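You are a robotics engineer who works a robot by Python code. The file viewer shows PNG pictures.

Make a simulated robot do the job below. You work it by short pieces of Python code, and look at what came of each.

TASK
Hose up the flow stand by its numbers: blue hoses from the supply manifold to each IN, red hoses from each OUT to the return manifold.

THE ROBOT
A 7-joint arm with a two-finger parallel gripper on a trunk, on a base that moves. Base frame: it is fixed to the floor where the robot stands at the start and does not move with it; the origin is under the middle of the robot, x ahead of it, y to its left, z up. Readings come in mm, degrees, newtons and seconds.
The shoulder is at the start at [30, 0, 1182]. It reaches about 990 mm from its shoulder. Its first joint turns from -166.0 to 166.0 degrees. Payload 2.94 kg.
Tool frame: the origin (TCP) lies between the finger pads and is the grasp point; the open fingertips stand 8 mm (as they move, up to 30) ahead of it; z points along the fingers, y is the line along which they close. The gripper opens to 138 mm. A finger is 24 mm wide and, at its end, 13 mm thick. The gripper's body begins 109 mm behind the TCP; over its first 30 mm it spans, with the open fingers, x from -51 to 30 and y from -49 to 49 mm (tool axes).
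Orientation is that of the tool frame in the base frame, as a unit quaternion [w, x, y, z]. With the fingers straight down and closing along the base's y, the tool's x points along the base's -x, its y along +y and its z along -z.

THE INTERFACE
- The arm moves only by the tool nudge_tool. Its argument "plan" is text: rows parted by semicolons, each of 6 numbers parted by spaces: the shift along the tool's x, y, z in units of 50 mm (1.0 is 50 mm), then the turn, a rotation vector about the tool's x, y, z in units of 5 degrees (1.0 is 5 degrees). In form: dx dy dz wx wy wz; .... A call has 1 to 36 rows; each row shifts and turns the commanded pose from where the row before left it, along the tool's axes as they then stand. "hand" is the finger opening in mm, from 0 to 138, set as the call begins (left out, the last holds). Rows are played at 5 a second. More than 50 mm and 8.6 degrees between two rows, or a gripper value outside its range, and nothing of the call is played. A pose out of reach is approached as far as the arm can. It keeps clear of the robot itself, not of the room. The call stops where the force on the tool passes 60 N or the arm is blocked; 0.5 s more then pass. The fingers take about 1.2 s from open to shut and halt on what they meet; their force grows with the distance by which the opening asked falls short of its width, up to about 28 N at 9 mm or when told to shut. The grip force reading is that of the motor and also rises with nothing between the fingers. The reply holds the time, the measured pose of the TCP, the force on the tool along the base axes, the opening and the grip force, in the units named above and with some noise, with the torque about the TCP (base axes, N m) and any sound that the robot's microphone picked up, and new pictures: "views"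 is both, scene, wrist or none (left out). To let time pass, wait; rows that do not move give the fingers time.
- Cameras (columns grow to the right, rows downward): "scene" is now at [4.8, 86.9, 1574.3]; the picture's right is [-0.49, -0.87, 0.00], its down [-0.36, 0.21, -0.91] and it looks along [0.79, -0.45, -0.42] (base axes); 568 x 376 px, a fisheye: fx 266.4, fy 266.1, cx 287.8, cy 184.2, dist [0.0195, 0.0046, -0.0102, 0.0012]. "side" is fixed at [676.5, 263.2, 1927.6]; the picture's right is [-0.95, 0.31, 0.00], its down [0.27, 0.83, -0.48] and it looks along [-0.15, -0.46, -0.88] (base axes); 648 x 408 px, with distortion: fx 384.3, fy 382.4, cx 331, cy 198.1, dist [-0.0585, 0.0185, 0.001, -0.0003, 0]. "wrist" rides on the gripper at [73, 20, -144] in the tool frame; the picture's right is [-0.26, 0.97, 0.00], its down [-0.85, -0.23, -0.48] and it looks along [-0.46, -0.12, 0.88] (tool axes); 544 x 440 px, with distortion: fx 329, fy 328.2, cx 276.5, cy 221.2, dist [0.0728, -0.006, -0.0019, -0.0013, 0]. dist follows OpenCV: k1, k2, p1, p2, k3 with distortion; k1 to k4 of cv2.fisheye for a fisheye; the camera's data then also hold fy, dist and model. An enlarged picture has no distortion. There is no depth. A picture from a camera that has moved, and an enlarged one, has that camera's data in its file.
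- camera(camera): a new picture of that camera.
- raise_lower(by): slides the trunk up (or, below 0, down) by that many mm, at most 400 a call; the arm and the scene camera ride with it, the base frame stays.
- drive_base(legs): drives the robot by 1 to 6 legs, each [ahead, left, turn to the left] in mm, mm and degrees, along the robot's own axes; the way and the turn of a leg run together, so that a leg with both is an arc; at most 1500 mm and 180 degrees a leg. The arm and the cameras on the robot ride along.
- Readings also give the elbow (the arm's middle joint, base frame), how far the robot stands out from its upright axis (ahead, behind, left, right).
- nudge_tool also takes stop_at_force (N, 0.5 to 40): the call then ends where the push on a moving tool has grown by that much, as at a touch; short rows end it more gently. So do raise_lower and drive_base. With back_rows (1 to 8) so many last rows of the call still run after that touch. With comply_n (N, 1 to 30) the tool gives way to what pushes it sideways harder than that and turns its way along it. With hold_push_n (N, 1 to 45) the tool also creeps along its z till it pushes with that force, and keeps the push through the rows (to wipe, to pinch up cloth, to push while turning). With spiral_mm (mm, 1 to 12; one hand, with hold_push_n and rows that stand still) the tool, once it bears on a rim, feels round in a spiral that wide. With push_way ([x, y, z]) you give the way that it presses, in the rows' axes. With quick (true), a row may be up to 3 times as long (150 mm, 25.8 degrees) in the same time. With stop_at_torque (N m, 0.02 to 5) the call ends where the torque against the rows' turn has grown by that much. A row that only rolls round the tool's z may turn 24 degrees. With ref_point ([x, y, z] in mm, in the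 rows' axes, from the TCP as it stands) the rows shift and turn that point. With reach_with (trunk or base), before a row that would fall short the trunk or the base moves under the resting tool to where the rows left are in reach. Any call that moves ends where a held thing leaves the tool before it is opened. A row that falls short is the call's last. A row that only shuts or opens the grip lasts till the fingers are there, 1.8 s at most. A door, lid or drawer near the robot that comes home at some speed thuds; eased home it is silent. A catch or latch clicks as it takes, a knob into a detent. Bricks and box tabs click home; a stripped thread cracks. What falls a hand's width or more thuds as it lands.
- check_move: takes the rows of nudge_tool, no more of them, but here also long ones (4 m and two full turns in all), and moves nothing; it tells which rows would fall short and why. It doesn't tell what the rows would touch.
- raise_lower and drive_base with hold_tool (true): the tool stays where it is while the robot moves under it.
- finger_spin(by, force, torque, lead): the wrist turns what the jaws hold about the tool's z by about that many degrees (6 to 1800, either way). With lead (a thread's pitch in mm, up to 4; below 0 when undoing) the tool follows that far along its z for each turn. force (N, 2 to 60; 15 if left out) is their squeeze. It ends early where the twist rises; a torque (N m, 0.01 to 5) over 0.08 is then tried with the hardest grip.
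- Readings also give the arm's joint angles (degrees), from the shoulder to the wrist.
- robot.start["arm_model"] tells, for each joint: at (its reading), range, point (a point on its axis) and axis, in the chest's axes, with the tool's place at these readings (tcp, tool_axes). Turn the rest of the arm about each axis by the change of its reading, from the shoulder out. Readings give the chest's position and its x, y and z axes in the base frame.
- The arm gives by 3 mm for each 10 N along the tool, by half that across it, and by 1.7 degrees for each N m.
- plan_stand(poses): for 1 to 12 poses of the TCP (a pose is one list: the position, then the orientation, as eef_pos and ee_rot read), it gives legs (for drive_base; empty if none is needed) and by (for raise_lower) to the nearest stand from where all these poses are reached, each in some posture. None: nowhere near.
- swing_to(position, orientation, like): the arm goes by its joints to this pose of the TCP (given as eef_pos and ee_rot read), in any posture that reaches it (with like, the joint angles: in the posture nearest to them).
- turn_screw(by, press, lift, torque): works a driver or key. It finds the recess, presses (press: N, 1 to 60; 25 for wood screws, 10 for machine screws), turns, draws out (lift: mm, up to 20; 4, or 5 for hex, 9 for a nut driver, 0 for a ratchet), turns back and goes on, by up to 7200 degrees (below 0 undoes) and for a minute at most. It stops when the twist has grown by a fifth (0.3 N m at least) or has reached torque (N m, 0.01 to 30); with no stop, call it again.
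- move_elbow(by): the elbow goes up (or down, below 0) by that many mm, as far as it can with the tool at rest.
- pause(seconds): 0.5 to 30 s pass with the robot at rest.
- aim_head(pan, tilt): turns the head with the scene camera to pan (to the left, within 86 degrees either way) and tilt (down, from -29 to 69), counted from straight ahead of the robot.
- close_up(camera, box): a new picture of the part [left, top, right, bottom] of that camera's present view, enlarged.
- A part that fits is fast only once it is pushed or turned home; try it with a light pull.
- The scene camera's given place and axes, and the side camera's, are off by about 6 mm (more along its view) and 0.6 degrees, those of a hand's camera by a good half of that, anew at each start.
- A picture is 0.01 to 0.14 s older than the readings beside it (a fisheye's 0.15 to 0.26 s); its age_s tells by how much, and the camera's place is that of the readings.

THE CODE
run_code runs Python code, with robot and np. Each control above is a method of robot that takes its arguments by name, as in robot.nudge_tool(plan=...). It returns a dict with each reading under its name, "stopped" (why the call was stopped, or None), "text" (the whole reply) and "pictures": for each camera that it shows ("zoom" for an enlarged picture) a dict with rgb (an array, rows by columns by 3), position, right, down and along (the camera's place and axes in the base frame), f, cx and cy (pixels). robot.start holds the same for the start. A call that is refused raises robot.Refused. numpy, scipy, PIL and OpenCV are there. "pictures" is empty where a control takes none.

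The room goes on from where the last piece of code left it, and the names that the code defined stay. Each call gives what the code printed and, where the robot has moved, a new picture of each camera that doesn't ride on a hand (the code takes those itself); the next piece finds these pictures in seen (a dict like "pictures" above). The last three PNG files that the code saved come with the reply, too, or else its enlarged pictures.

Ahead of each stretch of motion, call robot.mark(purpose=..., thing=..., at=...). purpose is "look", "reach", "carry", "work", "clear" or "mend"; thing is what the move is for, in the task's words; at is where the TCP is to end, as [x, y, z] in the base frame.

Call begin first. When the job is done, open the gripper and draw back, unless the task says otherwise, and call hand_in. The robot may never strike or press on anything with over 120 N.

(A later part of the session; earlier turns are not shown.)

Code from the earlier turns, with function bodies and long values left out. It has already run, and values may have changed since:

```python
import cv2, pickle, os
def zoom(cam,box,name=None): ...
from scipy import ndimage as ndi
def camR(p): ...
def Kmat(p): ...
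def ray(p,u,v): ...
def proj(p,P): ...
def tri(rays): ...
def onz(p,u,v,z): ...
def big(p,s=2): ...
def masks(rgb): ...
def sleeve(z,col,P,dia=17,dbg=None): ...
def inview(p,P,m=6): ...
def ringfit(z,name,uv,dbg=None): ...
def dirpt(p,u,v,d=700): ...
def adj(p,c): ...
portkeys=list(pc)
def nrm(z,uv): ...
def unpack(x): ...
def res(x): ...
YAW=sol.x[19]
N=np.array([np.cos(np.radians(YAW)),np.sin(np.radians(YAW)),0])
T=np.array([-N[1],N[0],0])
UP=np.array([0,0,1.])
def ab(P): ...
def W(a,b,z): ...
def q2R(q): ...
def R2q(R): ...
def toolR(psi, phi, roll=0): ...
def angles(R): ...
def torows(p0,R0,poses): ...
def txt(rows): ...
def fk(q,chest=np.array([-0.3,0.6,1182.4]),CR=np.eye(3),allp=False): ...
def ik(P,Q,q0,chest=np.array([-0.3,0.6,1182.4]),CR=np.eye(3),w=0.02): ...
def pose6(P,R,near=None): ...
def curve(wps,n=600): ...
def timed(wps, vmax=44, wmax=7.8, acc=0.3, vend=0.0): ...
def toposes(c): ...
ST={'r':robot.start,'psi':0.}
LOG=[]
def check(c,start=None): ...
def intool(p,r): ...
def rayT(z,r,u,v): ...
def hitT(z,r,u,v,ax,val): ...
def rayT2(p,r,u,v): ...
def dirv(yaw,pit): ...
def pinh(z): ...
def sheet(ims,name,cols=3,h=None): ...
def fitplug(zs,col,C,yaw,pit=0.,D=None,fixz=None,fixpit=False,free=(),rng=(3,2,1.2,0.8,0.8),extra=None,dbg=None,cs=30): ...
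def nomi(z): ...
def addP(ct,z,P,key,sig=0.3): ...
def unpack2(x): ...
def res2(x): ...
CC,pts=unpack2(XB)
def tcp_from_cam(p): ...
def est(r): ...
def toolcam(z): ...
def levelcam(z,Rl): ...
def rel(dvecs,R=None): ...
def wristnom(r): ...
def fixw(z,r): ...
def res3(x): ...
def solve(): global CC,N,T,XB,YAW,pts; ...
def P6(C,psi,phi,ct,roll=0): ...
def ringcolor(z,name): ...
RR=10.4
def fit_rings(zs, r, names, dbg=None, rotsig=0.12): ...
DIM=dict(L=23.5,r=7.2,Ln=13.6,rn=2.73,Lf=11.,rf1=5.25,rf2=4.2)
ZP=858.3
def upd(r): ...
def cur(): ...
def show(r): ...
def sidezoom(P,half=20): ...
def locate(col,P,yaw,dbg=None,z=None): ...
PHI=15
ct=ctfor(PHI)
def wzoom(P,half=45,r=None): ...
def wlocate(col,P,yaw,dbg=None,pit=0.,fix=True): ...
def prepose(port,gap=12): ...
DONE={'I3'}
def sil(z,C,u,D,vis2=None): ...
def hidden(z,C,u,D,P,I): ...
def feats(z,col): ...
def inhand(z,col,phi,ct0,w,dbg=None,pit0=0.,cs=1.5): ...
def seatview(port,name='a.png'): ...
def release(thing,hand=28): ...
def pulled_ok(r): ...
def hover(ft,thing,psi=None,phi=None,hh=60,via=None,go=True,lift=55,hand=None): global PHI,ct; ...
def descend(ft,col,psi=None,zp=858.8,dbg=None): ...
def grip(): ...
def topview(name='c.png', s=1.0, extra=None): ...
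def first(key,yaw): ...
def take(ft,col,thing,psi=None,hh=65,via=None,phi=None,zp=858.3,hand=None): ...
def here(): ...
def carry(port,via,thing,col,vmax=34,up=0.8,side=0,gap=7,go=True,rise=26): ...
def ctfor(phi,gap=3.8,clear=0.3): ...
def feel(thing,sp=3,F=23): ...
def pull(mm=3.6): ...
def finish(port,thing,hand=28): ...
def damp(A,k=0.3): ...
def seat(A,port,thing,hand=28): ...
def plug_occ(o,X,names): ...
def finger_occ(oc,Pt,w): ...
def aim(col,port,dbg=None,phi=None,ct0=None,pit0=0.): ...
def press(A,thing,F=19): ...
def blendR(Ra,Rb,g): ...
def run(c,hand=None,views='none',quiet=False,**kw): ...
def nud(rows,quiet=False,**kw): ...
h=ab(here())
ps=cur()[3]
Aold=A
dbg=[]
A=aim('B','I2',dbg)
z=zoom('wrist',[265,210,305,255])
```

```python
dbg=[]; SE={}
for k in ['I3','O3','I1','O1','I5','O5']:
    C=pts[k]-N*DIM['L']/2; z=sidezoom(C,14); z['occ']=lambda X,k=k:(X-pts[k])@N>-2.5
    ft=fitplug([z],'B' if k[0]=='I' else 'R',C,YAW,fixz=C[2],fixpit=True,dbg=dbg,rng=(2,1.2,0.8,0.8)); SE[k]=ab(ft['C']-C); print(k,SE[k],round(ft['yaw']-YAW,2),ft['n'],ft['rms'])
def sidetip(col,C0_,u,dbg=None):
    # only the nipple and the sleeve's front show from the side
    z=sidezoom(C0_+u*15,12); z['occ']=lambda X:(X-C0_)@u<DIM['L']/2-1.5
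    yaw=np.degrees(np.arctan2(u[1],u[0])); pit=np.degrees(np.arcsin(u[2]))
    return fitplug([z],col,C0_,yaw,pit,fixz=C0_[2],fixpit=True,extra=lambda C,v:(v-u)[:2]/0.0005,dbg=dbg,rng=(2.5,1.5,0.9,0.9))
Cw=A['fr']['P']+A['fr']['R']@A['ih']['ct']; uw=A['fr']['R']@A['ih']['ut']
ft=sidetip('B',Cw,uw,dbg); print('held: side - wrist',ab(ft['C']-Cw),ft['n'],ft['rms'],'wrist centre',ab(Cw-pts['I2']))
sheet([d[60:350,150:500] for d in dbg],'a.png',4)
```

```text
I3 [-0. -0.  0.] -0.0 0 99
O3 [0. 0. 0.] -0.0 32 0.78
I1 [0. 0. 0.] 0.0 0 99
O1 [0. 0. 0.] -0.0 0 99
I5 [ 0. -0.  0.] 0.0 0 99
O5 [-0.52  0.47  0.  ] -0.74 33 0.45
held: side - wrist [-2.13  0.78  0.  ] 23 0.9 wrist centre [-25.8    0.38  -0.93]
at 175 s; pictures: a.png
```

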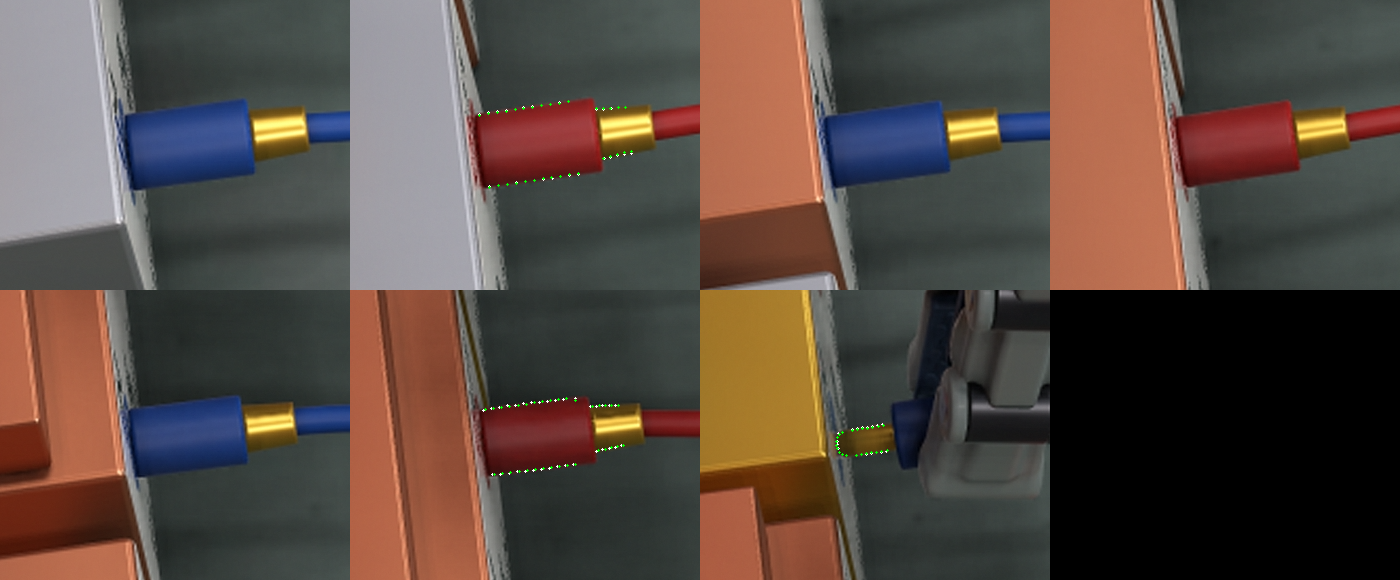

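```python
robot.mark(purpose='mend',thing='blue hose into IN of 2 WELD BODY',at=[float(x) for x in ST['P']-N*3+UP*2.2])
r=nud(rel([-N*5+UP*0.8,UP*1.2],ST['R']),views='wrist')
A=aim('B','I2')
Cw=A['fr']['P']+A['fr']['R']@A['ih']['ct']; uw=A['fr']['R']@A['ih']['ut']
ft=sidetip('B',Cw,uw); print('held: side - wrist',ab(ft['C']-Cw),ft['n'],ft['rms'])
```

```text
t 175.7 abz [ 649.99 -394.66  925.45] ang [-8.13 14.84  0.08] F [ 0.33  0.55 -0.4 ] meanF [ 0.33  0.55 -0.4 ] open 14.6 grip 27.8 heard None stopped None
   q [9.3, 47.5, -14.5, 87.3, 24.4, 33.7, -28.7] elbow [272.0, -341.0, 1401.0]
rings [-0.77  0.69 -0.15 -0.05 -0.11 -0.06] {'I2': 20, 'O5': 41, 'I4': 42, 'I5': 41, 'O4': 41} 0.103
in hand [-4.77 -0.1  27.39] pit 0.74 50 0.49 | tip-port [-2.8  -0.17  2.29] axis deg (b,z) [-0.48  0.69]
held: side - wrist [-2.21  0.87  0.  ] 23 1.04
at 176 s; pictures: scene, side, 473_zoom.png, 474_zoom.png, 475_zoom.png
```

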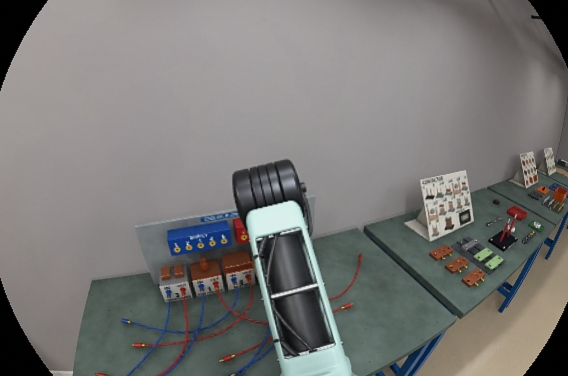

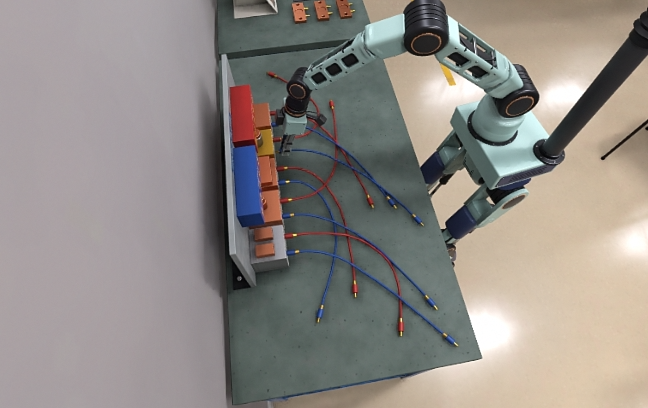

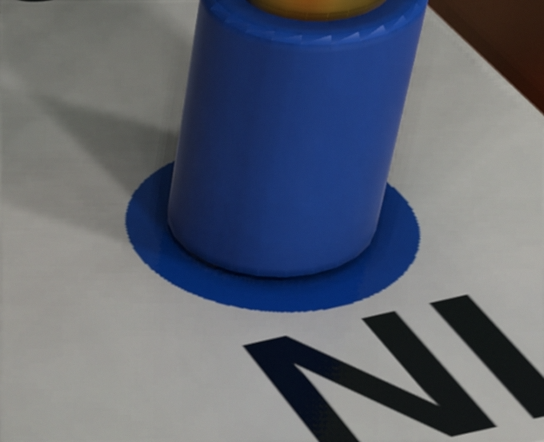

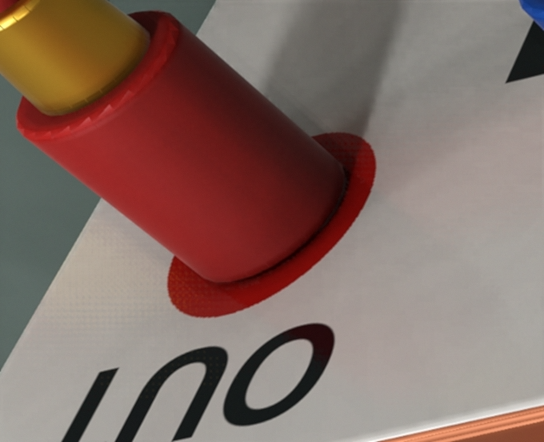

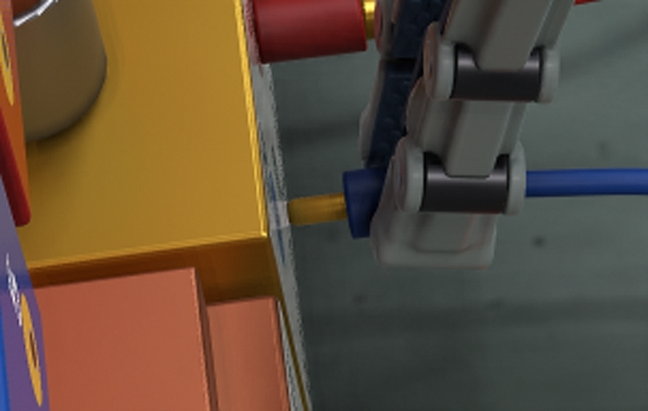

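```python
A['off'][2]=0.85
seat(A,'I2','blue hose into IN of 2 WELD BODY')
_=topview(); print(sorted(DONE))
```

```text
t 179.1 abz [ 665.98 -393.92  924.96] ang [-7.99 14.07  0.39] F [-4.45  0.09 -0.5 ] meanF [-4.45  0.09 -0.5 ] open 14.6 grip 27.8 heard snap stopped stopped in row 14: the force on the tool changed by as much as was asked; the commanded pose now lies on the row's line, as far along as the tool got
   q [9.4, 50.2, -14.8, 82.0, 23.7, 37.1, -27.1] elbow [281.2, -343.4, 1389.0]
went [16.    0.74 -0.48] depth 13.2 planned lateral [ 0.17 -0.1 ]
t 179.9 abz [ 665.4  -394.14  924.23] ang [-8.03 15.16 -0.04] F [ 6.45 -0.61 -3.7 ] meanF [ 6.16 -0.25 -3.94] open 14.6 grip 28.2 heard None stopped None
   q [9.2, 49.3, -14.6, 83.9, 24.0, 34.7, -27.6] elbow [280.2, -343.2, 1392.4]
pull moved [-0.58 -0.23 -0.73]
t 181.3 abz [ 665.24 -393.66  924.75] ang [-8.05 15.13 -0.03] F [0.65 0.39 0.1 ] meanF [-0.02 -0.22 -0.56] open 27.7 grip 0.1 heard None stopped None
   q [9.2, 49.5, -14.6, 83.5, 23.9, 35.0, -27.4] elbow [281.0, -344.9, 1392.9]
SEATED
seated vs pre [15.25  0.99 -0.7 ]
['I1', 'I2', 'I3', 'I4', 'I5', 'O1', 'O2', 'O3', 'O4', 'O5']
at 181 s; pictures: scene, side, a.png, c.png
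```

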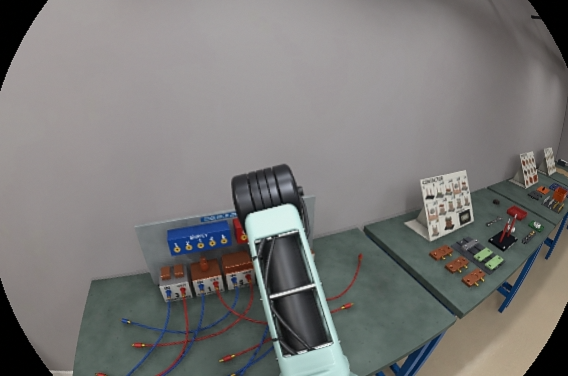

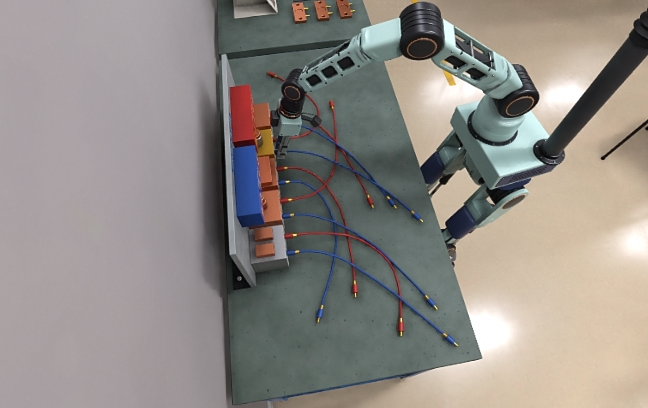

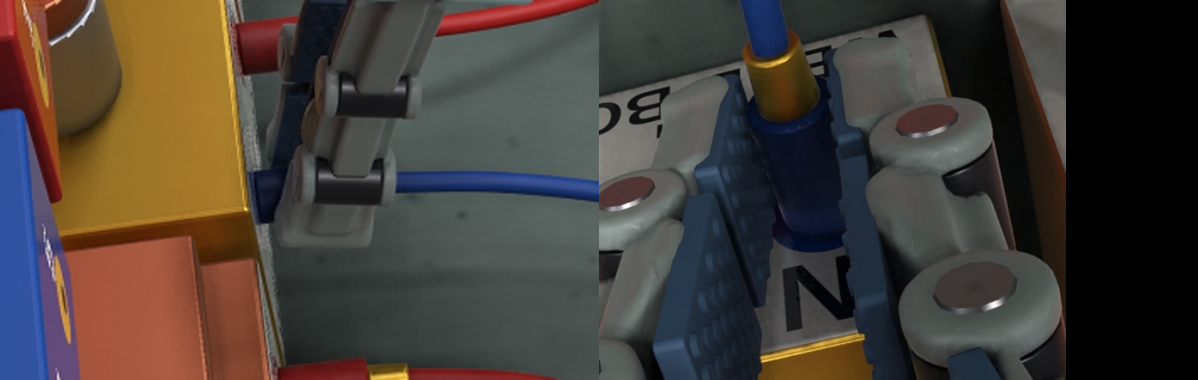

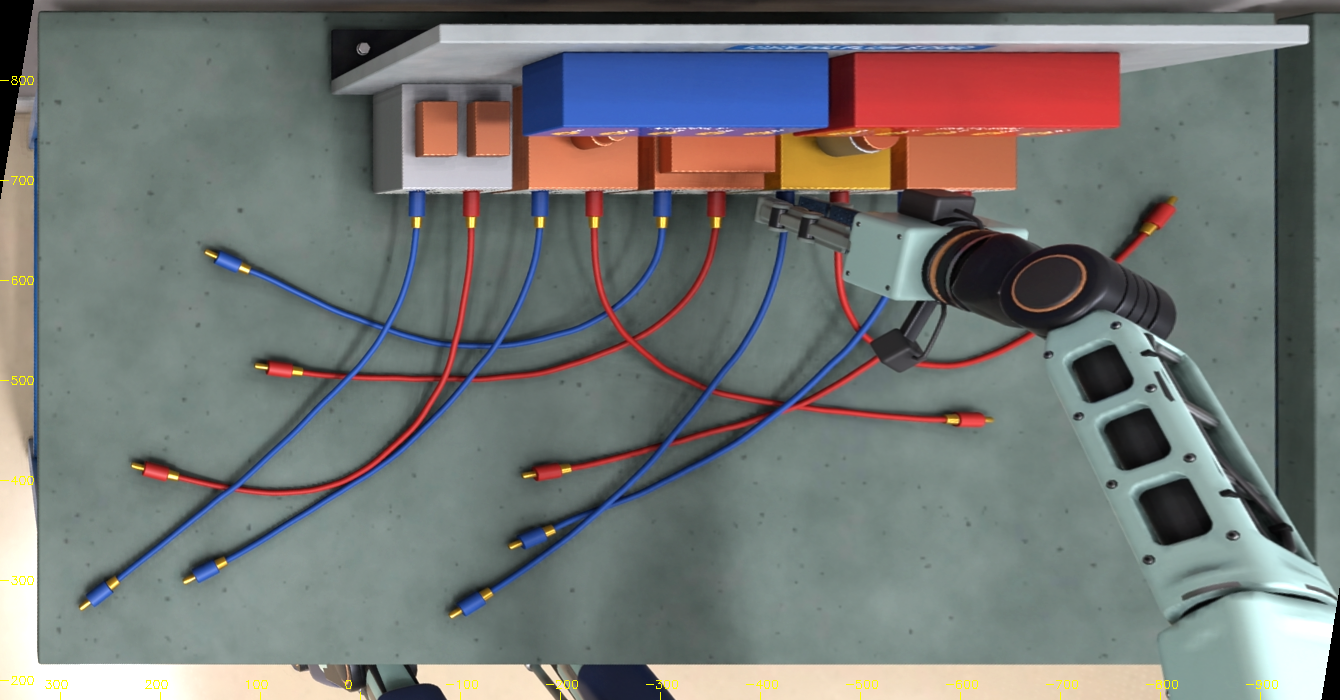

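```python
dbg=[]; SU={}
for k in portkeys[10:]:
    z=sidezoom(pts[k],12); f=cv2.GaussianBlur(z['rgb'].astype(np.float32),(0,0),0.7); uv=proj(z,pts[k])[0]
    th=np.radians(np.arange(0,360,5.))[:,None]; nv=T*np.cos(th)+UP*np.sin(th)
    X=np.vstack([pts[k]+nv*rr for rr in (5,6.5,8,9.5)]); Xo=np.vstack([pts[k]+nv*rr for rr in (11.5,13)]); p=proj(z,X); po=proj(z,Xo)
    y=(f[...,0]+f[...,1])/2-f[...,2] if k[0]=='S' else f[...,1]-f[...,2]
    best=None
    for du in np.arange(-16,16,0.25):
        for dv in np.arange(-10,10,0.5):
            s=ndi.map_coordinates(y,[p[:,1]+dv,p[:,0]+du],order=1).mean()-0.5*ndi.map_coordinates(y,[po[:,1]+dv,po[:,0]+du],order=1).mean()
            if best is None or s>best[0]: best=(s,du,dv)
    Pq=onz(z,uv[0]+best[1],uv[1]+best[2],pts[k][2]); SU[k]=ab(Pq-pts[k]); print(k,SU[k],round(best[0],1))
    d=z['rgb'].copy()
    for q in proj(z,pts[k]+nv[::3]*RR)+best[1:]: cv2.circle(d,tuple(np.int32(np.round(q))),0,(0,255,0),-1)
    dbg.append(d[105:305,240:410])
sheet(dbg,'a.png',5,h=300)
zoom('side',[325,205,420,290],'b.png');
```

```text
S1 [-2.17 -0.13  0.  ] 103.0
S2 [-2.21 -0.14  0.  ] 100.4
S3 [-2.24 -0.05  0.  ] 99.5
S4 [-2.27  0.05  0.  ] 94.8
S5 [-2.3   0.16  0.  ] 93.4
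T1 [-2.33  0.75  0.  ] 51.4
T2 [-2.37  0.76  0.  ] 51.2
T3 [-2.42  0.66  0.  ] 40.9
T4 [-2.46  0.67  0.  ] 50.9
T5 [-2.48  0.96  0.  ] 45.9
at 181 s; pictures: a.png, b.png
```

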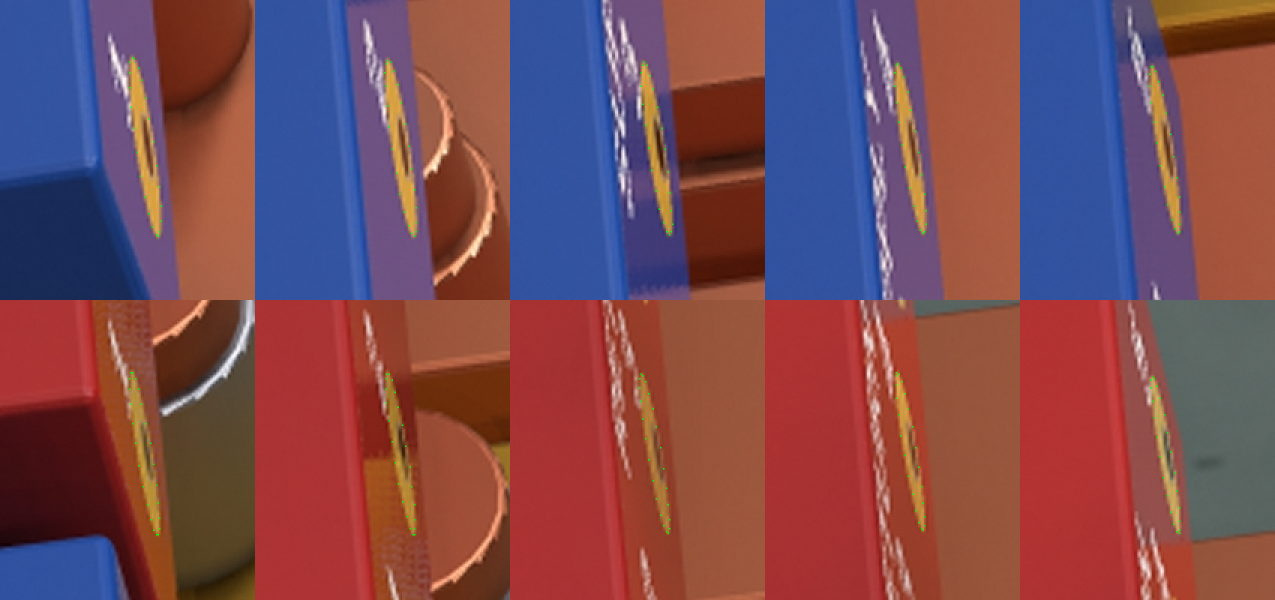

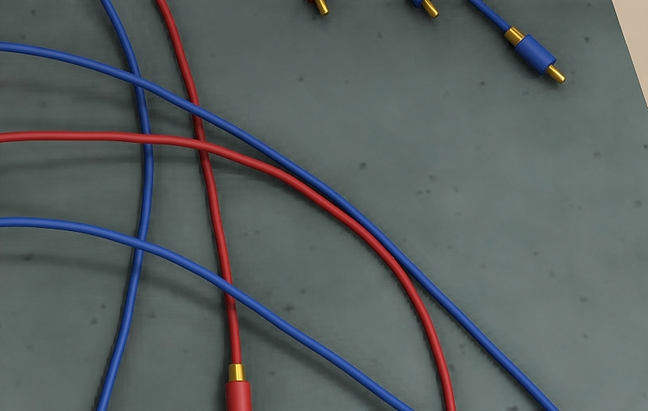

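```python
def uturn(low,upp,F0,psi0,sigma,n=5,hmax=215,bulge=0.):
    # plug-centre control points for bending the hose into a U, as arcs of even curvature
    A_=ab(pts[low])-[34.5,0,0]; U=ab(pts[upp])-[70,0,0]; Lh=469.
    th0=180-sigma*(psi0-YAW); lat1=np.array([sigma*(U[1]-A_[1]),U[2]+35-A_[2]]); al1=np.arctan2(lat1[1],lat1[0]); k1=np.linalg.norm(lat1)/298.
    def fam(th,al,k):
        R=Lh/np.radians(th); rho=R*(1-np.cos(np.radians(th)))*k
        u=np.array([-np.cos(np.radians(th)),sigma*np.sin(np.radians(th)),0])
        return A_+np.array([-R*np.sin(np.radians(th)),sigma*rho*np.cos(al),min(rho*np.sin(al),hmax)])+u*23
    d0=np.array(F0)+[0,0,45]-fam(th0,0,1); d1=np.array([U[0]-15,U[1],U[2]+35])-fam(180,al1,k1)
    out=[]
    for s in np.linspace(0,1,n+1)[1:-1]:
        th=th0+(180-th0)*s; al=al1*(s**0.8 if al1<1.2 else s**1.15); k=1+(k1-1)*s**1.3
        p=fam(th,al,k)+d0*(1-s)+d1*s+np.array([-bulge,0,25])*np.sin(np.pi*s)
        out.append((p[0],p[1],p[2],YAW+sigma*(180-th)))
    return out
def carry2(port,via,thing,col,vmax=36,side=0,gap=4.5,go=True,rise=40,up=1.0):
    ctl=ST.get('it',ct)+np.array([-0.4,0,0.9]); ctl[1]=0
    pre=prepose(port,gap)+UP*up; pa=ab(pre); c0=cur()
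    wps=[c0]+[P6(W(*v[:3]),v[3],PHI,ctl) for v in via]+[P6(W(pa[0]-40,pa[1],pa[2]+rise),YAW+side*4,PHI,ctl),P6(pre-N*26,YAW,PHI,ctl),P6(pre-N*10,YAW,PHI,ctl),P6(pre,YAW,PHI,ctl)]
    c=timed(wps,vmax=vmax,acc=0.22); msg=check(c); print(len(c),msg)
    if not go: return c
    assert msg.startswith('every') and len(c)<=36
    robot.mark(purpose='carry',thing=thing,at=[float(x) for x in c[-1,:3]])
    r=run(c,views='wrist'); ST['err']=ab((cur()-c[-1])[:3]); return aim2(col,port)
def aim2(col,port,pit0=1.0):
    dbg=[]; ct0=ST.get('it',ct)+np.array([-0.4,0,0.9]); ct0[1]=0
    A=aim(col,port,dbg,ct0=ct0,pit0=pit0); ims=[ST['r']['pictures']['wrist']['rgb'],dbg[0],dbg[-1]]
    Cw=A['fr']['P']+A['fr']['R']@A['ih']['ct']; uw=A['fr']['R']@A['ih']['ut']; d2=[]
    ft=sidetip(col,Cw+N*SU[port][0],uw,d2); A['ds']=ab(ft['C']-Cw)-SU[port]; print('side - wrist',A['ds'],ft['n'],ft['rms'])
    sheet(ims+d2,'b.png',2,h=400); return A
def free_end(col,a,b,head):
    dbg=[]; ft=locate(col,W(a,b,ZP),head+YAW,dbg); ft['C']+=N*2.0; sheet(dbg,'c.png'); print('free end',ab(ft['C']),round(ft['yaw'],1),ft['n'],ft['rms']); return ft
ft=free_end('B',278,-110,122)
c=hover(ft,'x',go=False)
print(np.array(uturn('I2','S2',ab(ft['C']),ft['yaw'],1)))
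```

```text
free end [ 279.66 -109.32  858.3 ] 113.8 82 0.69
20 every row is in reach
[[ 345.86  -54.09  965.88   89.48]
 [ 425.22  -32.25 1021.97   65.12]
 [ 507.7   -44.13 1063.14   40.77]
 [ 583.47  -85.25 1082.     16.41]]
at 181 s; pictures: scene, side, c.png
```

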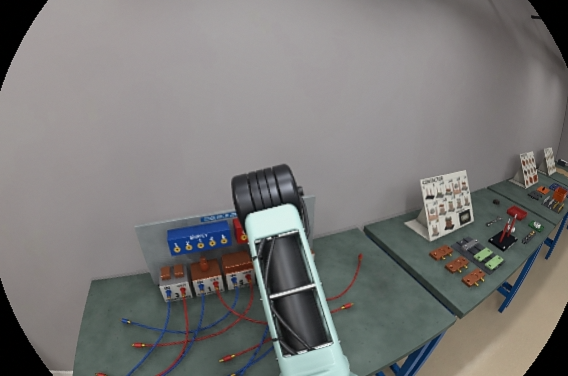

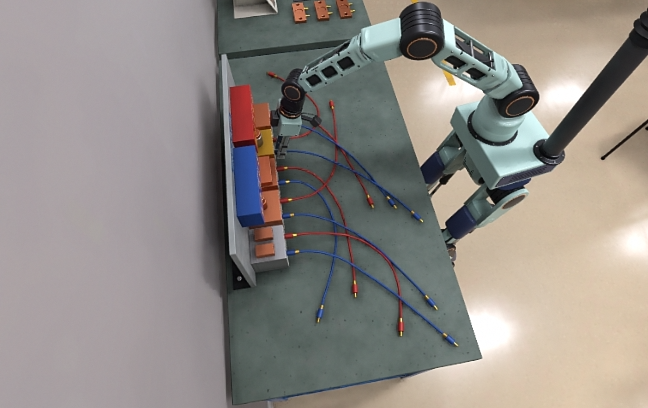

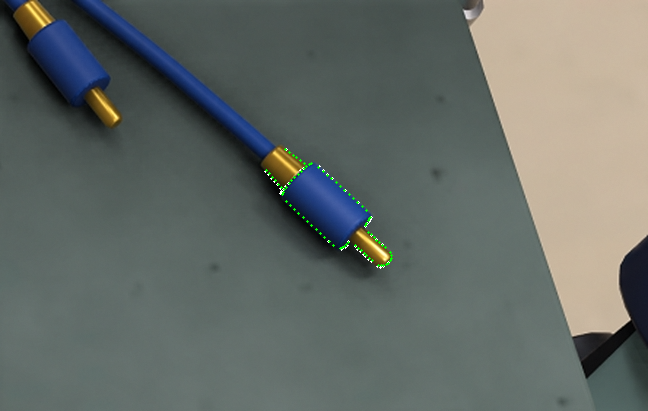

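```python
def descend(ft,col,psi=None,zp=858.0,dbg=None):
    Cg=ft['C'].copy(); Cg[2]=zp; psi=ft['yaw'] if psi is None else psi
    psi=(psi-cur()[3]+180)%360-180+cur()[3]
    Gp=P6(Cg,psi,PHI,ct); m=Gp.copy(); m[:3]+=UP*30
    r=run(timed([cur(),m,Gp],acc=0.2),views='wrist')
    f2=wlocate(col,Cg,psi,dbg,fix=False); it=ST['R'].T@(f2['C']-ST['P']); e=toolR(0,PHI)@(it-ct)
    print('in tool',it,'yaw',round(f2['yaw']-cur()[3],2),'pit',round(f2['pit'],2),'level error (along,side,up)',e,f2['n'],f2['rms'])
    ST['it']=it
    return e,f2['yaw']-cur()[3]
take(ft,'B','blue hose of IN 2, free plug',hh=60,hand=28,zp=857.8)
h=ab(here()); ps=cur()[3]
via=[(h[0]+5,h[1],925,ps),(345,-85,985,90),(425,-70,1035,65),(510,-78,1070,41),(585,-110,1085,16)]
A=carry2('S2',via,'blue hose of IN 2 to SUPPLY 2','B',side=1)
```

```text
20 every row is in reach
t 185.6 abz [ 284.   -118.37  943.78] ang [113.92  14.75   0.02] F [ 0.41  0.66 -0.2 ] meanF [ 0.41  0.66 -0.2 ] open 27.7 grip 0.0 heard None stopped None
   q [14.8, 20.4, 29.6, 139.2, 10.5, 26.0, -110.0] elbow [145.5, -308.7, 1510.8]
  err [-1.5   0.38  0.99] [ 0.09 -0.25  0.02]
plug [ 278.29 -110.23  858.3 ] 113.6 72 0.78 free [ 278.92 -111.77  860.97] -1.3
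t 187.2 abz [ 283.25 -120.37  883.17] ang [113.81  14.78   0.06] F [-0.59 -0.08 -0.1 ] meanF [-0.59 -0.08 -0.1 ] open 27.7 grip 0.1 heard None stopped None
   q [10.6, 31.6, 24.5, 139.2, 7.2, 15.1, -109.9] elbow [205.3, -311.0, 1474.6]
  err [-0.85 -0.69  0.87] [ 0.2  -0.22  0.06]
in tool [-3.22 -1.25 26.21] yaw -0.33 pit -0.69 level error (along,side,up) [-1.2  -1.25  0.01] 68 0.31
t 187.9 abz [ 283.29 -120.38  883.13] ang [113.81  14.78   0.05] F [ 0.7  -0.71 -0.3 ] meanF [-0.   -0.21 -0.08] open 15.2 grip 27.1 heard None stopped None
   q [10.6, 31.6, 24.5, 139.2, 7.2, 15.1, -109.9] elbow [205.3, -311.0, 1474.6]
23 every row is in reach
t 192.8 abz [ 688.94 -148.8  1068.28] ang [-7.98 15.05  0.26] F [-0.32  0.16  0.4 ] meanF [-0.32  0.16  0.4 ] open 15.2 grip 28.3 heard None stopped None
   q [-7.9, 42.2, -4.9, 69.6, 0.3, 53.5, 12.6] elbow [253.4, -251.8, 1425.8]
  err [ 0.28 -1.41 -0.41] [-0.04  0.05  0.26]
rings [ 0.27  1.14 -1.79 -0.19 -0.2  -0.11] {'S2': 22, 'S1': 34, 'S4': 44, 'S5': 60} 0.118
in hand [-3.98 -0.03 28.16] pit 0.55 45 0.71 | tip-port [-2.96 -0.55 -1.22] axis deg (b,z) [0.51 0.82]
side - wrist [ 0.34  0.5  -0.  ] 36 0.56
at 193 s; pictures: scene, side, hover.png, a.png, b.png
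```

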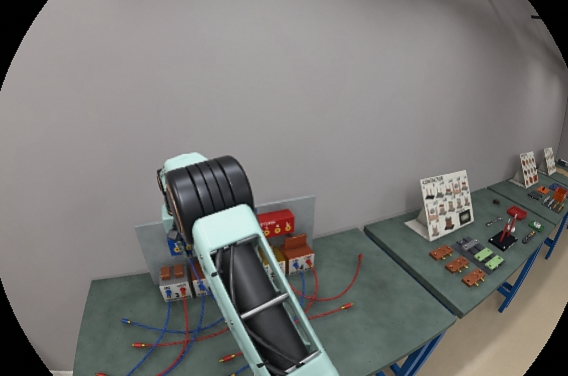

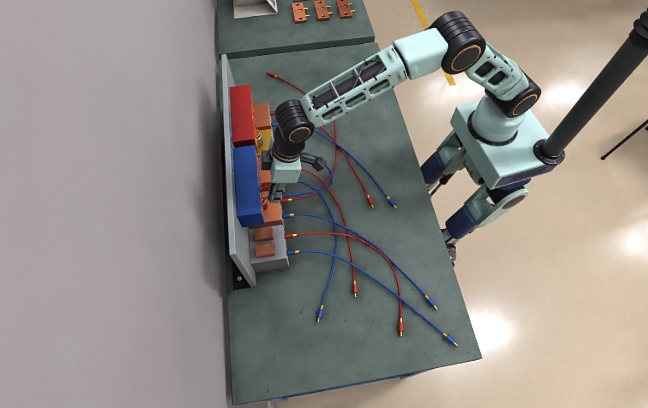

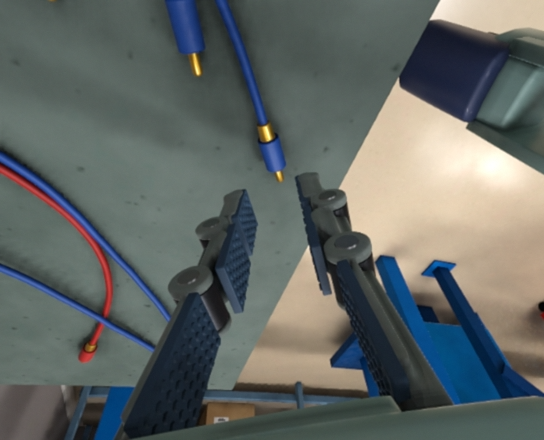

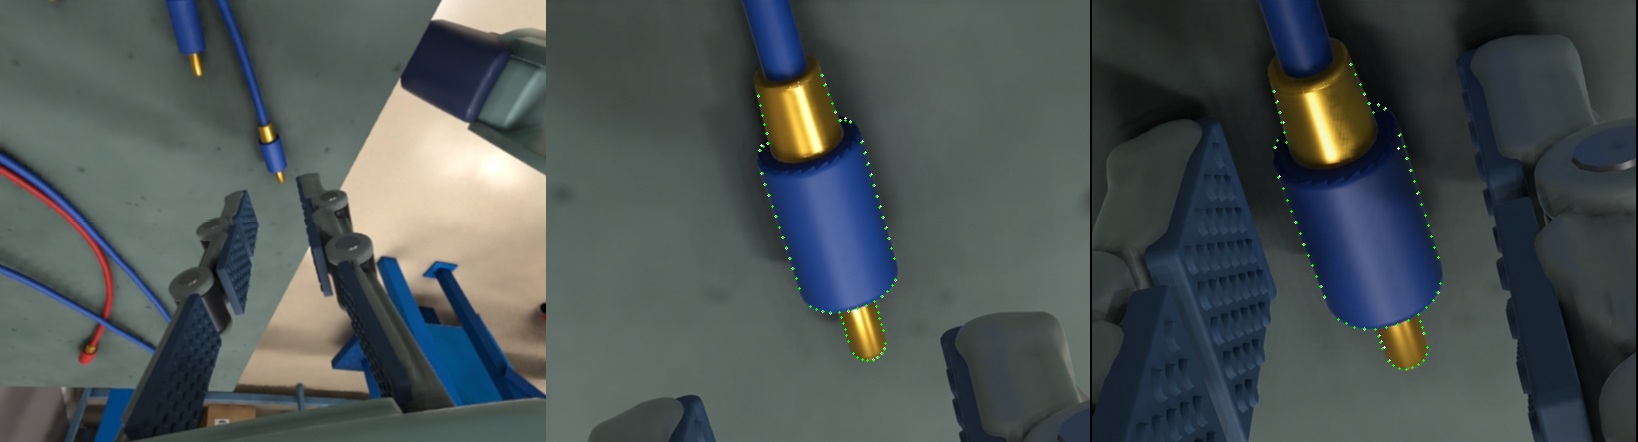

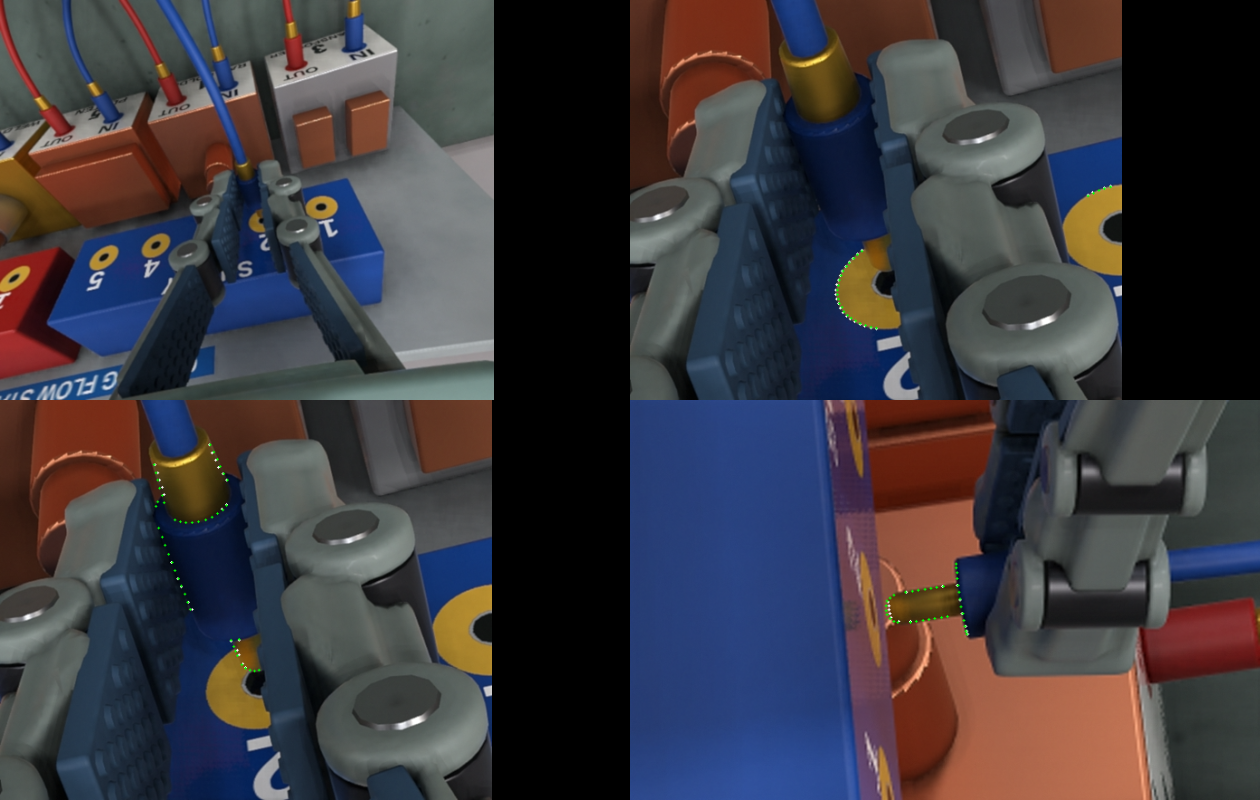

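```python
def fuse(A):
    # the side camera fixes the depth along the wrist camera's line of sight
    da=float(np.clip(A['ds'][0],-2.5,2.5))*0.85; dz=-1.23*da*(1 if PHI<20 else 0.75)
    off=A['off']+np.array([da,0,dz]); db=A['ds'][1]-0.65*dz*(-1)*(-1)
    off[1]+=0.3*float(np.clip(A['ds'][1]+0.65*dz,-1.5,1.5))
    print('fused offset',off); return off
def press2(off,thing,F=19,zb=0.4):
    gap=max(-off[0],0.5); cor=-T*off[1]-UP*(off[2]-zb); ST['Pa']=ST['P'].copy()
    robot.mark(purpose='work',thing=thing,at=[float(x) for x in ST['P']+cor+N*(gap+13)])
    d=[N*gap*0.15+cor,N*gap*0.45,N*(gap*0.4+1.2)]+[N*2.8]*4+[N*2.6]*9
    r=nud(rel(d,ST['R']),stop_at_force=F,views='wrist')
    w=ab(ST['P']-ST['Pa']); ST['depth']=w[0]-gap; print('went',w,'depth',round(w[0]-gap,1),'planned lateral',ab(cor)[1:]); return r
def seat2(A,port,col,thing,hand=24):
    off=fuse(A)
    if np.hypot(off[1],off[2]-0.4)>1.3:
        cor=-T*off[1]-UP*(off[2]-0.4); fw=max(0,-off[0]-1.8)
        robot.mark(purpose='work',thing=thing,at=[float(x) for x in ST['P']+cor+N*(13-off[0])])
        nud(rel([cor*0.8+N*fw*0.4,cor*0.2+N*fw*0.6],ST['R']),views='wrist'); A=aim2(col,port); off=fuse(A)
    r=press2(off,thing)
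    if 'snap' not in str(r.get('heard')): seatview(port); print('NO SNAP'); return False
    ok=finish(port,thing.replace('into','in'),hand)
    if ok: print('seated vs pre',ab(ST['P']-ST['Pa']))
    return ok
seat2(A,'S2','B','blue hose of IN 2 into SUPPLY 2')
_=topview()
```

```text
fused offset [-2.67 -0.47 -1.58]
t 193.5 abz [ 690.01 -147.67 1070.56] ang [-7.93 15.08  0.31] F [0.06 0.31 0.3 ] meanF [0.06 0.31 0.3 ] open 15.2 grip 28.4 heard None stopped None
   q [-8.0, 42.2, -4.9, 69.2, 0.3, 53.9, 12.6] elbow [256.0, -252.5, 1428.5]
rings [-0.49  0.89 -1.27 -0.16 -0.22 -0.1 ] {'S2': 23, 'S1': 33, 'S4': 51, 'S5': 60} 0.12
in hand [-4.27 -0.13 28.44] pit 1.48 48 0.76 | tip-port [-2.19  0.15  1.86] axis deg (b,z) [0.37 1.8 ]
side - wrist [ 0.04  0.33 -0.  ] 36 0.65
fused offset [-2.16  0.24  1.82]
t 196.7 abz [ 706.32 -147.28 1069.48] ang [-7.8  14.    0.51] F [-3.89  0.37  1.1 ] meanF [-3.89  0.37  1.1 ] open 15.2 grip 28.1 heard snap stopped stopped in row 13: the force on the tool changed by as much as was asked; the commanded pose now lies on the row's line, as far along as the tool got
   q [-6.9, 46.1, -4.4, 62.0, 0.9, 58.2, 11.8] elbow [268.9, -253.8, 1406.5]
went [16.31  0.39 -1.07] depth 14.2 planned lateral [-0.24 -1.42]
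t 197.5 abz [ 705.97 -148.33 1069.11] ang [-7.7  15.25  0.31] F [ 4.32  1.61 -0.1 ] meanF [ 4.83  2.41 -0.79] open 15.2 grip 27.8 heard None stopped None
   q [-7.3, 44.8, -4.7, 64.7, 0.5, 55.6, 12.0] elbow [266.6, -258.6, 1415.9]
pull moved [-0.35 -1.05 -0.37]
t 198.6 abz [ 704.83 -148.03 1069.16] ang [-7.67 15.14  0.32] F [ 0.3   0.04 -0.1 ] meanF [ 0.09  0.47 -0.48] open 23.4 grip 0.0 heard None stopped None
   q [-7.3, 44.8, -4.6, 64.6, 0.5, 55.8, 11.9] elbow [266.6, -258.6, 1415.9]
SEATED
seated vs pre [14.82 -0.35 -1.39]
at 199 s; pictures: scene, side, b.png, a.png, c.png
```

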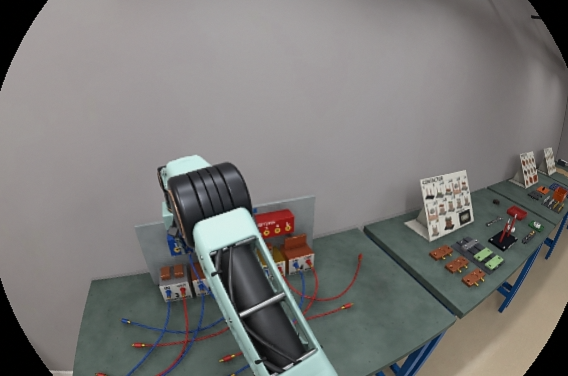

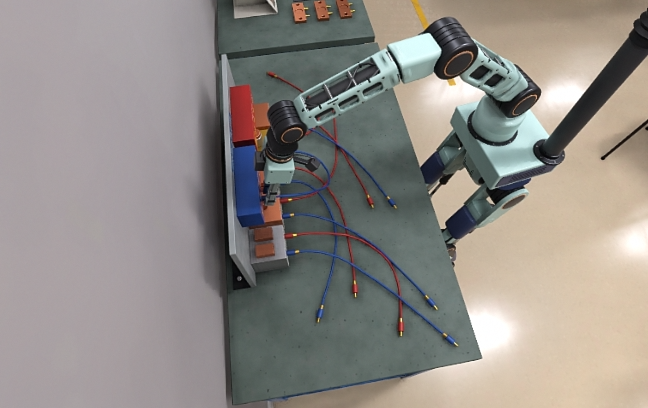

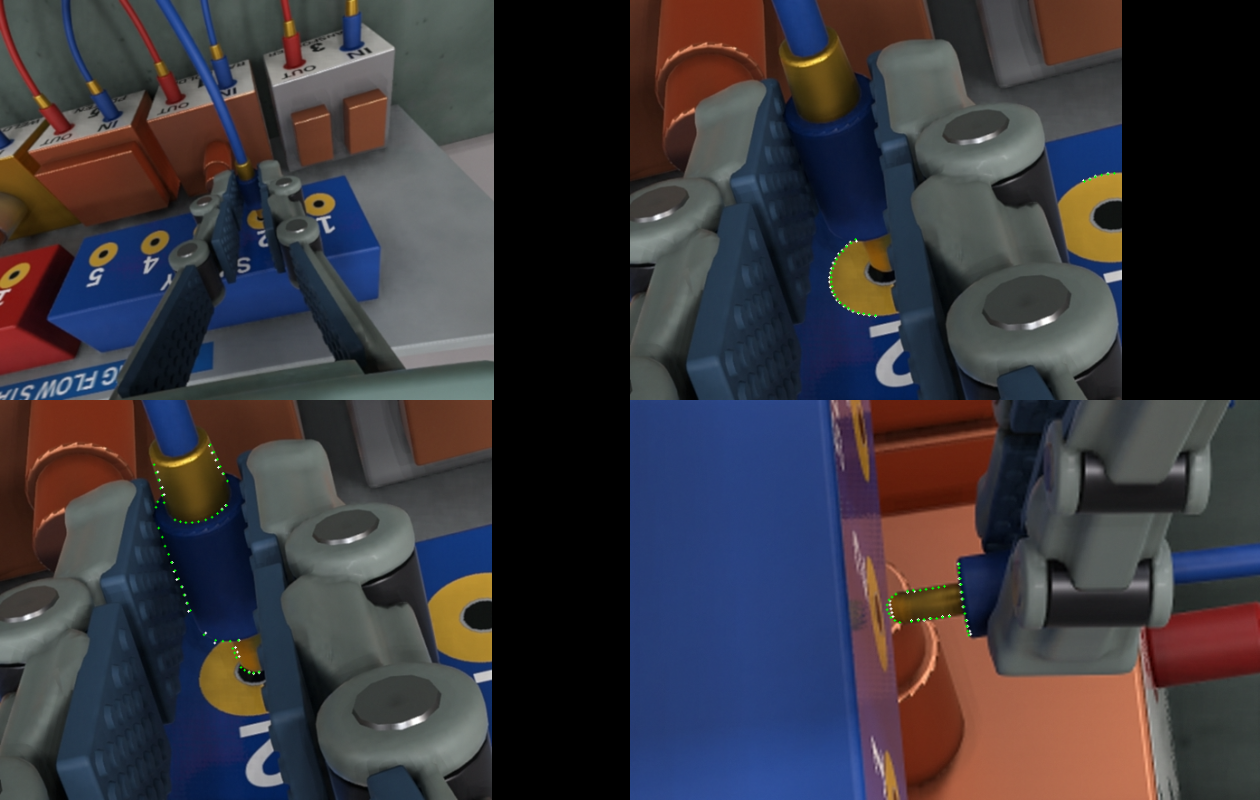

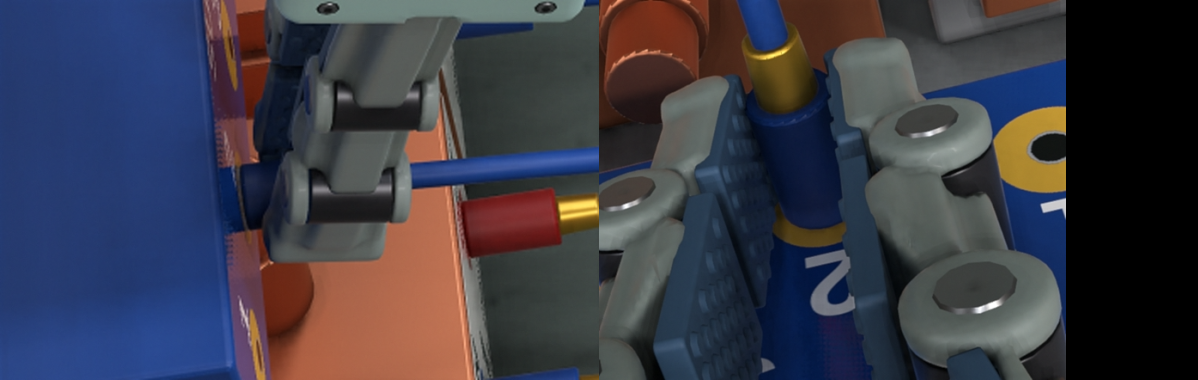

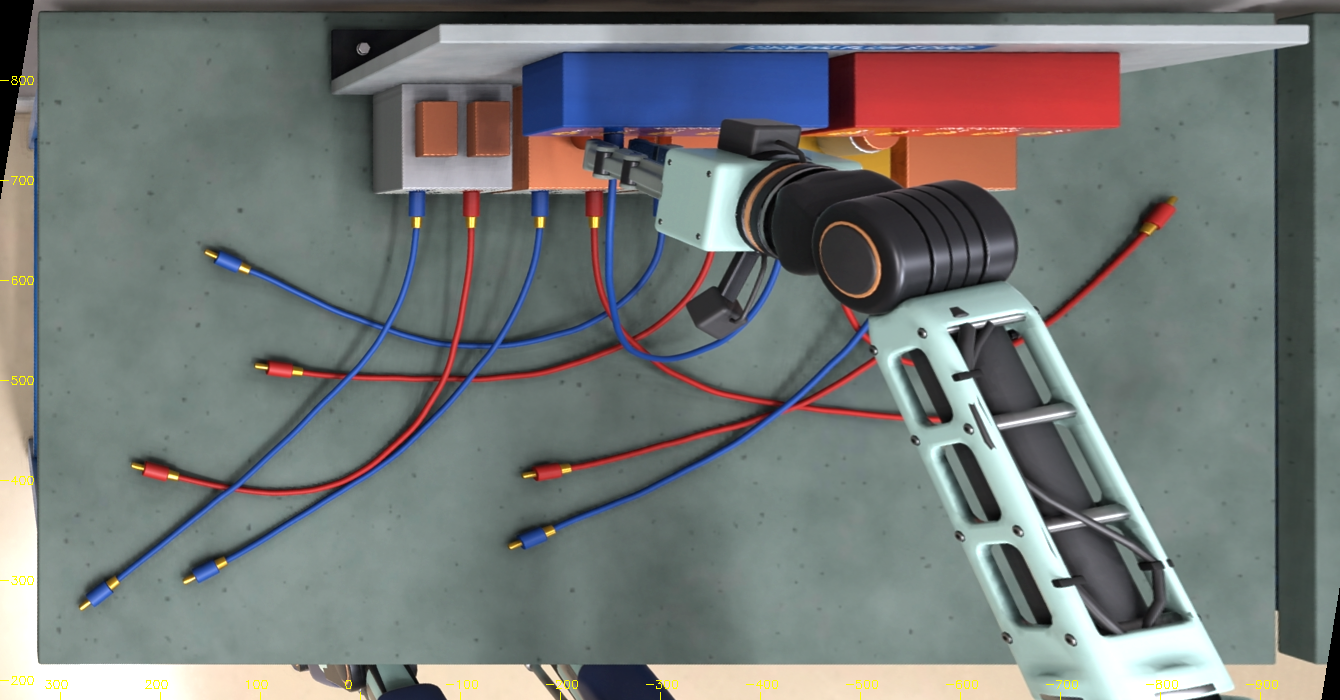

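```python
def over(ft,psi=None,b=None,a=None):
    c0=cur(); C=ab(ft['C']); h=ab(c0[:3]); psi=ft['yaw'] if psi is None else psi
    a=min(470,C[0]+90) if a is None else a; b=h[1]+(C[1]-h[1])*0.7 if b is None else b
    return [np.r_[W(a,b,1135),c0[3]+(psi-c0[3])*0.55,15,0]]
def seat2(A,port,col,thing,hand=24,zb=0.2):
    off=fuse(A); r=press2(off,thing,zb=zb)
    if 'snap' not in str(r.get('heard')): seatview(port); print('NO SNAP'); return False
    ok=finish(port,thing.replace('into','in'),hand)
    if ok: print('seated vs pre',ab(ST['P']-ST['Pa']))
    return ok
ft=free_end('B',343,-172,113)
take(ft,'B','blue hose of IN 4, free plug',hh=60,hand=28,zp=857.8,via=over(ft))
h=ab(here()); ps=cur()[3]
via=[(h[0]+3,h[1],930,ps),(385,-175,1005,82),(450,-170,1065,58),(525,-175,1095,35),(595,-205,1100,13)]
A=carry2('S4',via,'blue hose of IN 4 to SUPPLY 4','B',side=1,up=1.6)
```

```text
free end [ 344.94 -170.14  858.3 ] 104.4 80 0.8
19 every row is in reach
t 202.7 abz [ 350.48 -180.38  942.93] ang [104.5   15.17   0.05] F [-0.69 -0.1   0.4 ] meanF [-0.69 -0.1   0.4 ] open 27.5 grip 0.1 heard None stopped None
   q [17.6, 22.8, 18.0, 132.2, 15.2, 31.0, -118.6] elbow [150.7, -329.1, 1501.8]
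  err [1.32 0.02 0.13] [0.1  0.17 0.05]
plug [ 345.26 -171.91  858.3 ] 104.1 72 0.57 free [ 345.53 -173.1   860.25] -1.0
t 204.2 abz [ 348.91 -181.37  882.79] ang [103.98  15.2    0.1 ] F [0.59 0.08 0.6 ] meanF [0.59 0.08 0.6 ] open 27.5 grip 0.1 heard None stopped None
   q [17.5, 33.1, 17.6, 132.2, 14.3, 20.9, -119.8] elbow [205.2, -344.8, 1467.7]
  err [-0.51  0.82  0.49] [-0.13  0.2   0.1 ]
in tool [-3.26  0.11 25.6 ] yaw -0.07 pit -0.14 level error (along,side,up) [-1.32  0.11  0.61] 68 0.43
t 205.0 abz [ 348.78 -181.32  882.84] ang [104.05  15.18   0.09] F [ 0.33  0.55 -0.3 ] meanF [ 0.19 -0.02  0.36] open 15.2 grip 28.1 heard None stopped None
   q [17.4, 33.1, 17.6, 132.2, 14.2, 20.9, -119.8] elbow [205.2, -344.8, 1467.7]
22 every row is in reach
t 209.7 abz [ 688.1  -228.05 1066.7 ] ang [-7.71 14.77  0.3 ] F [ 0.35  0.35 -0.7 ] meanF [ 0.35  0.35 -0.7 ] open 15.2 grip 27.9 heard None stopped None
   q [-0.3, 39.9, -4.4, 73.6, 2.3, 51.8, 3.9] elbow [246.9, -291.1, 1440.8]
  err [-0.68 -0.67 -1.99] [ 0.23 -0.23  0.3 ]
rings [-1.77  1.27 -0.63 -0.18 -0.41 -0.11] {'S4': 22, 'S3': 32, 'S2': 41, 'T1': 60, 'S1': 60, 'T2': 60} 0.141
in hand [-4.05 -0.16 27.61] pit 0.53 46 0.77 | tip-port [-5.52  0.04 -0.76] axis deg (b,z) [0.44 0.73]
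side - wrist [ 0.6   0.28 -0.  ] 38 0.72
at 210 s; pictures: scene, side, hover.png, a.png, b.png
```

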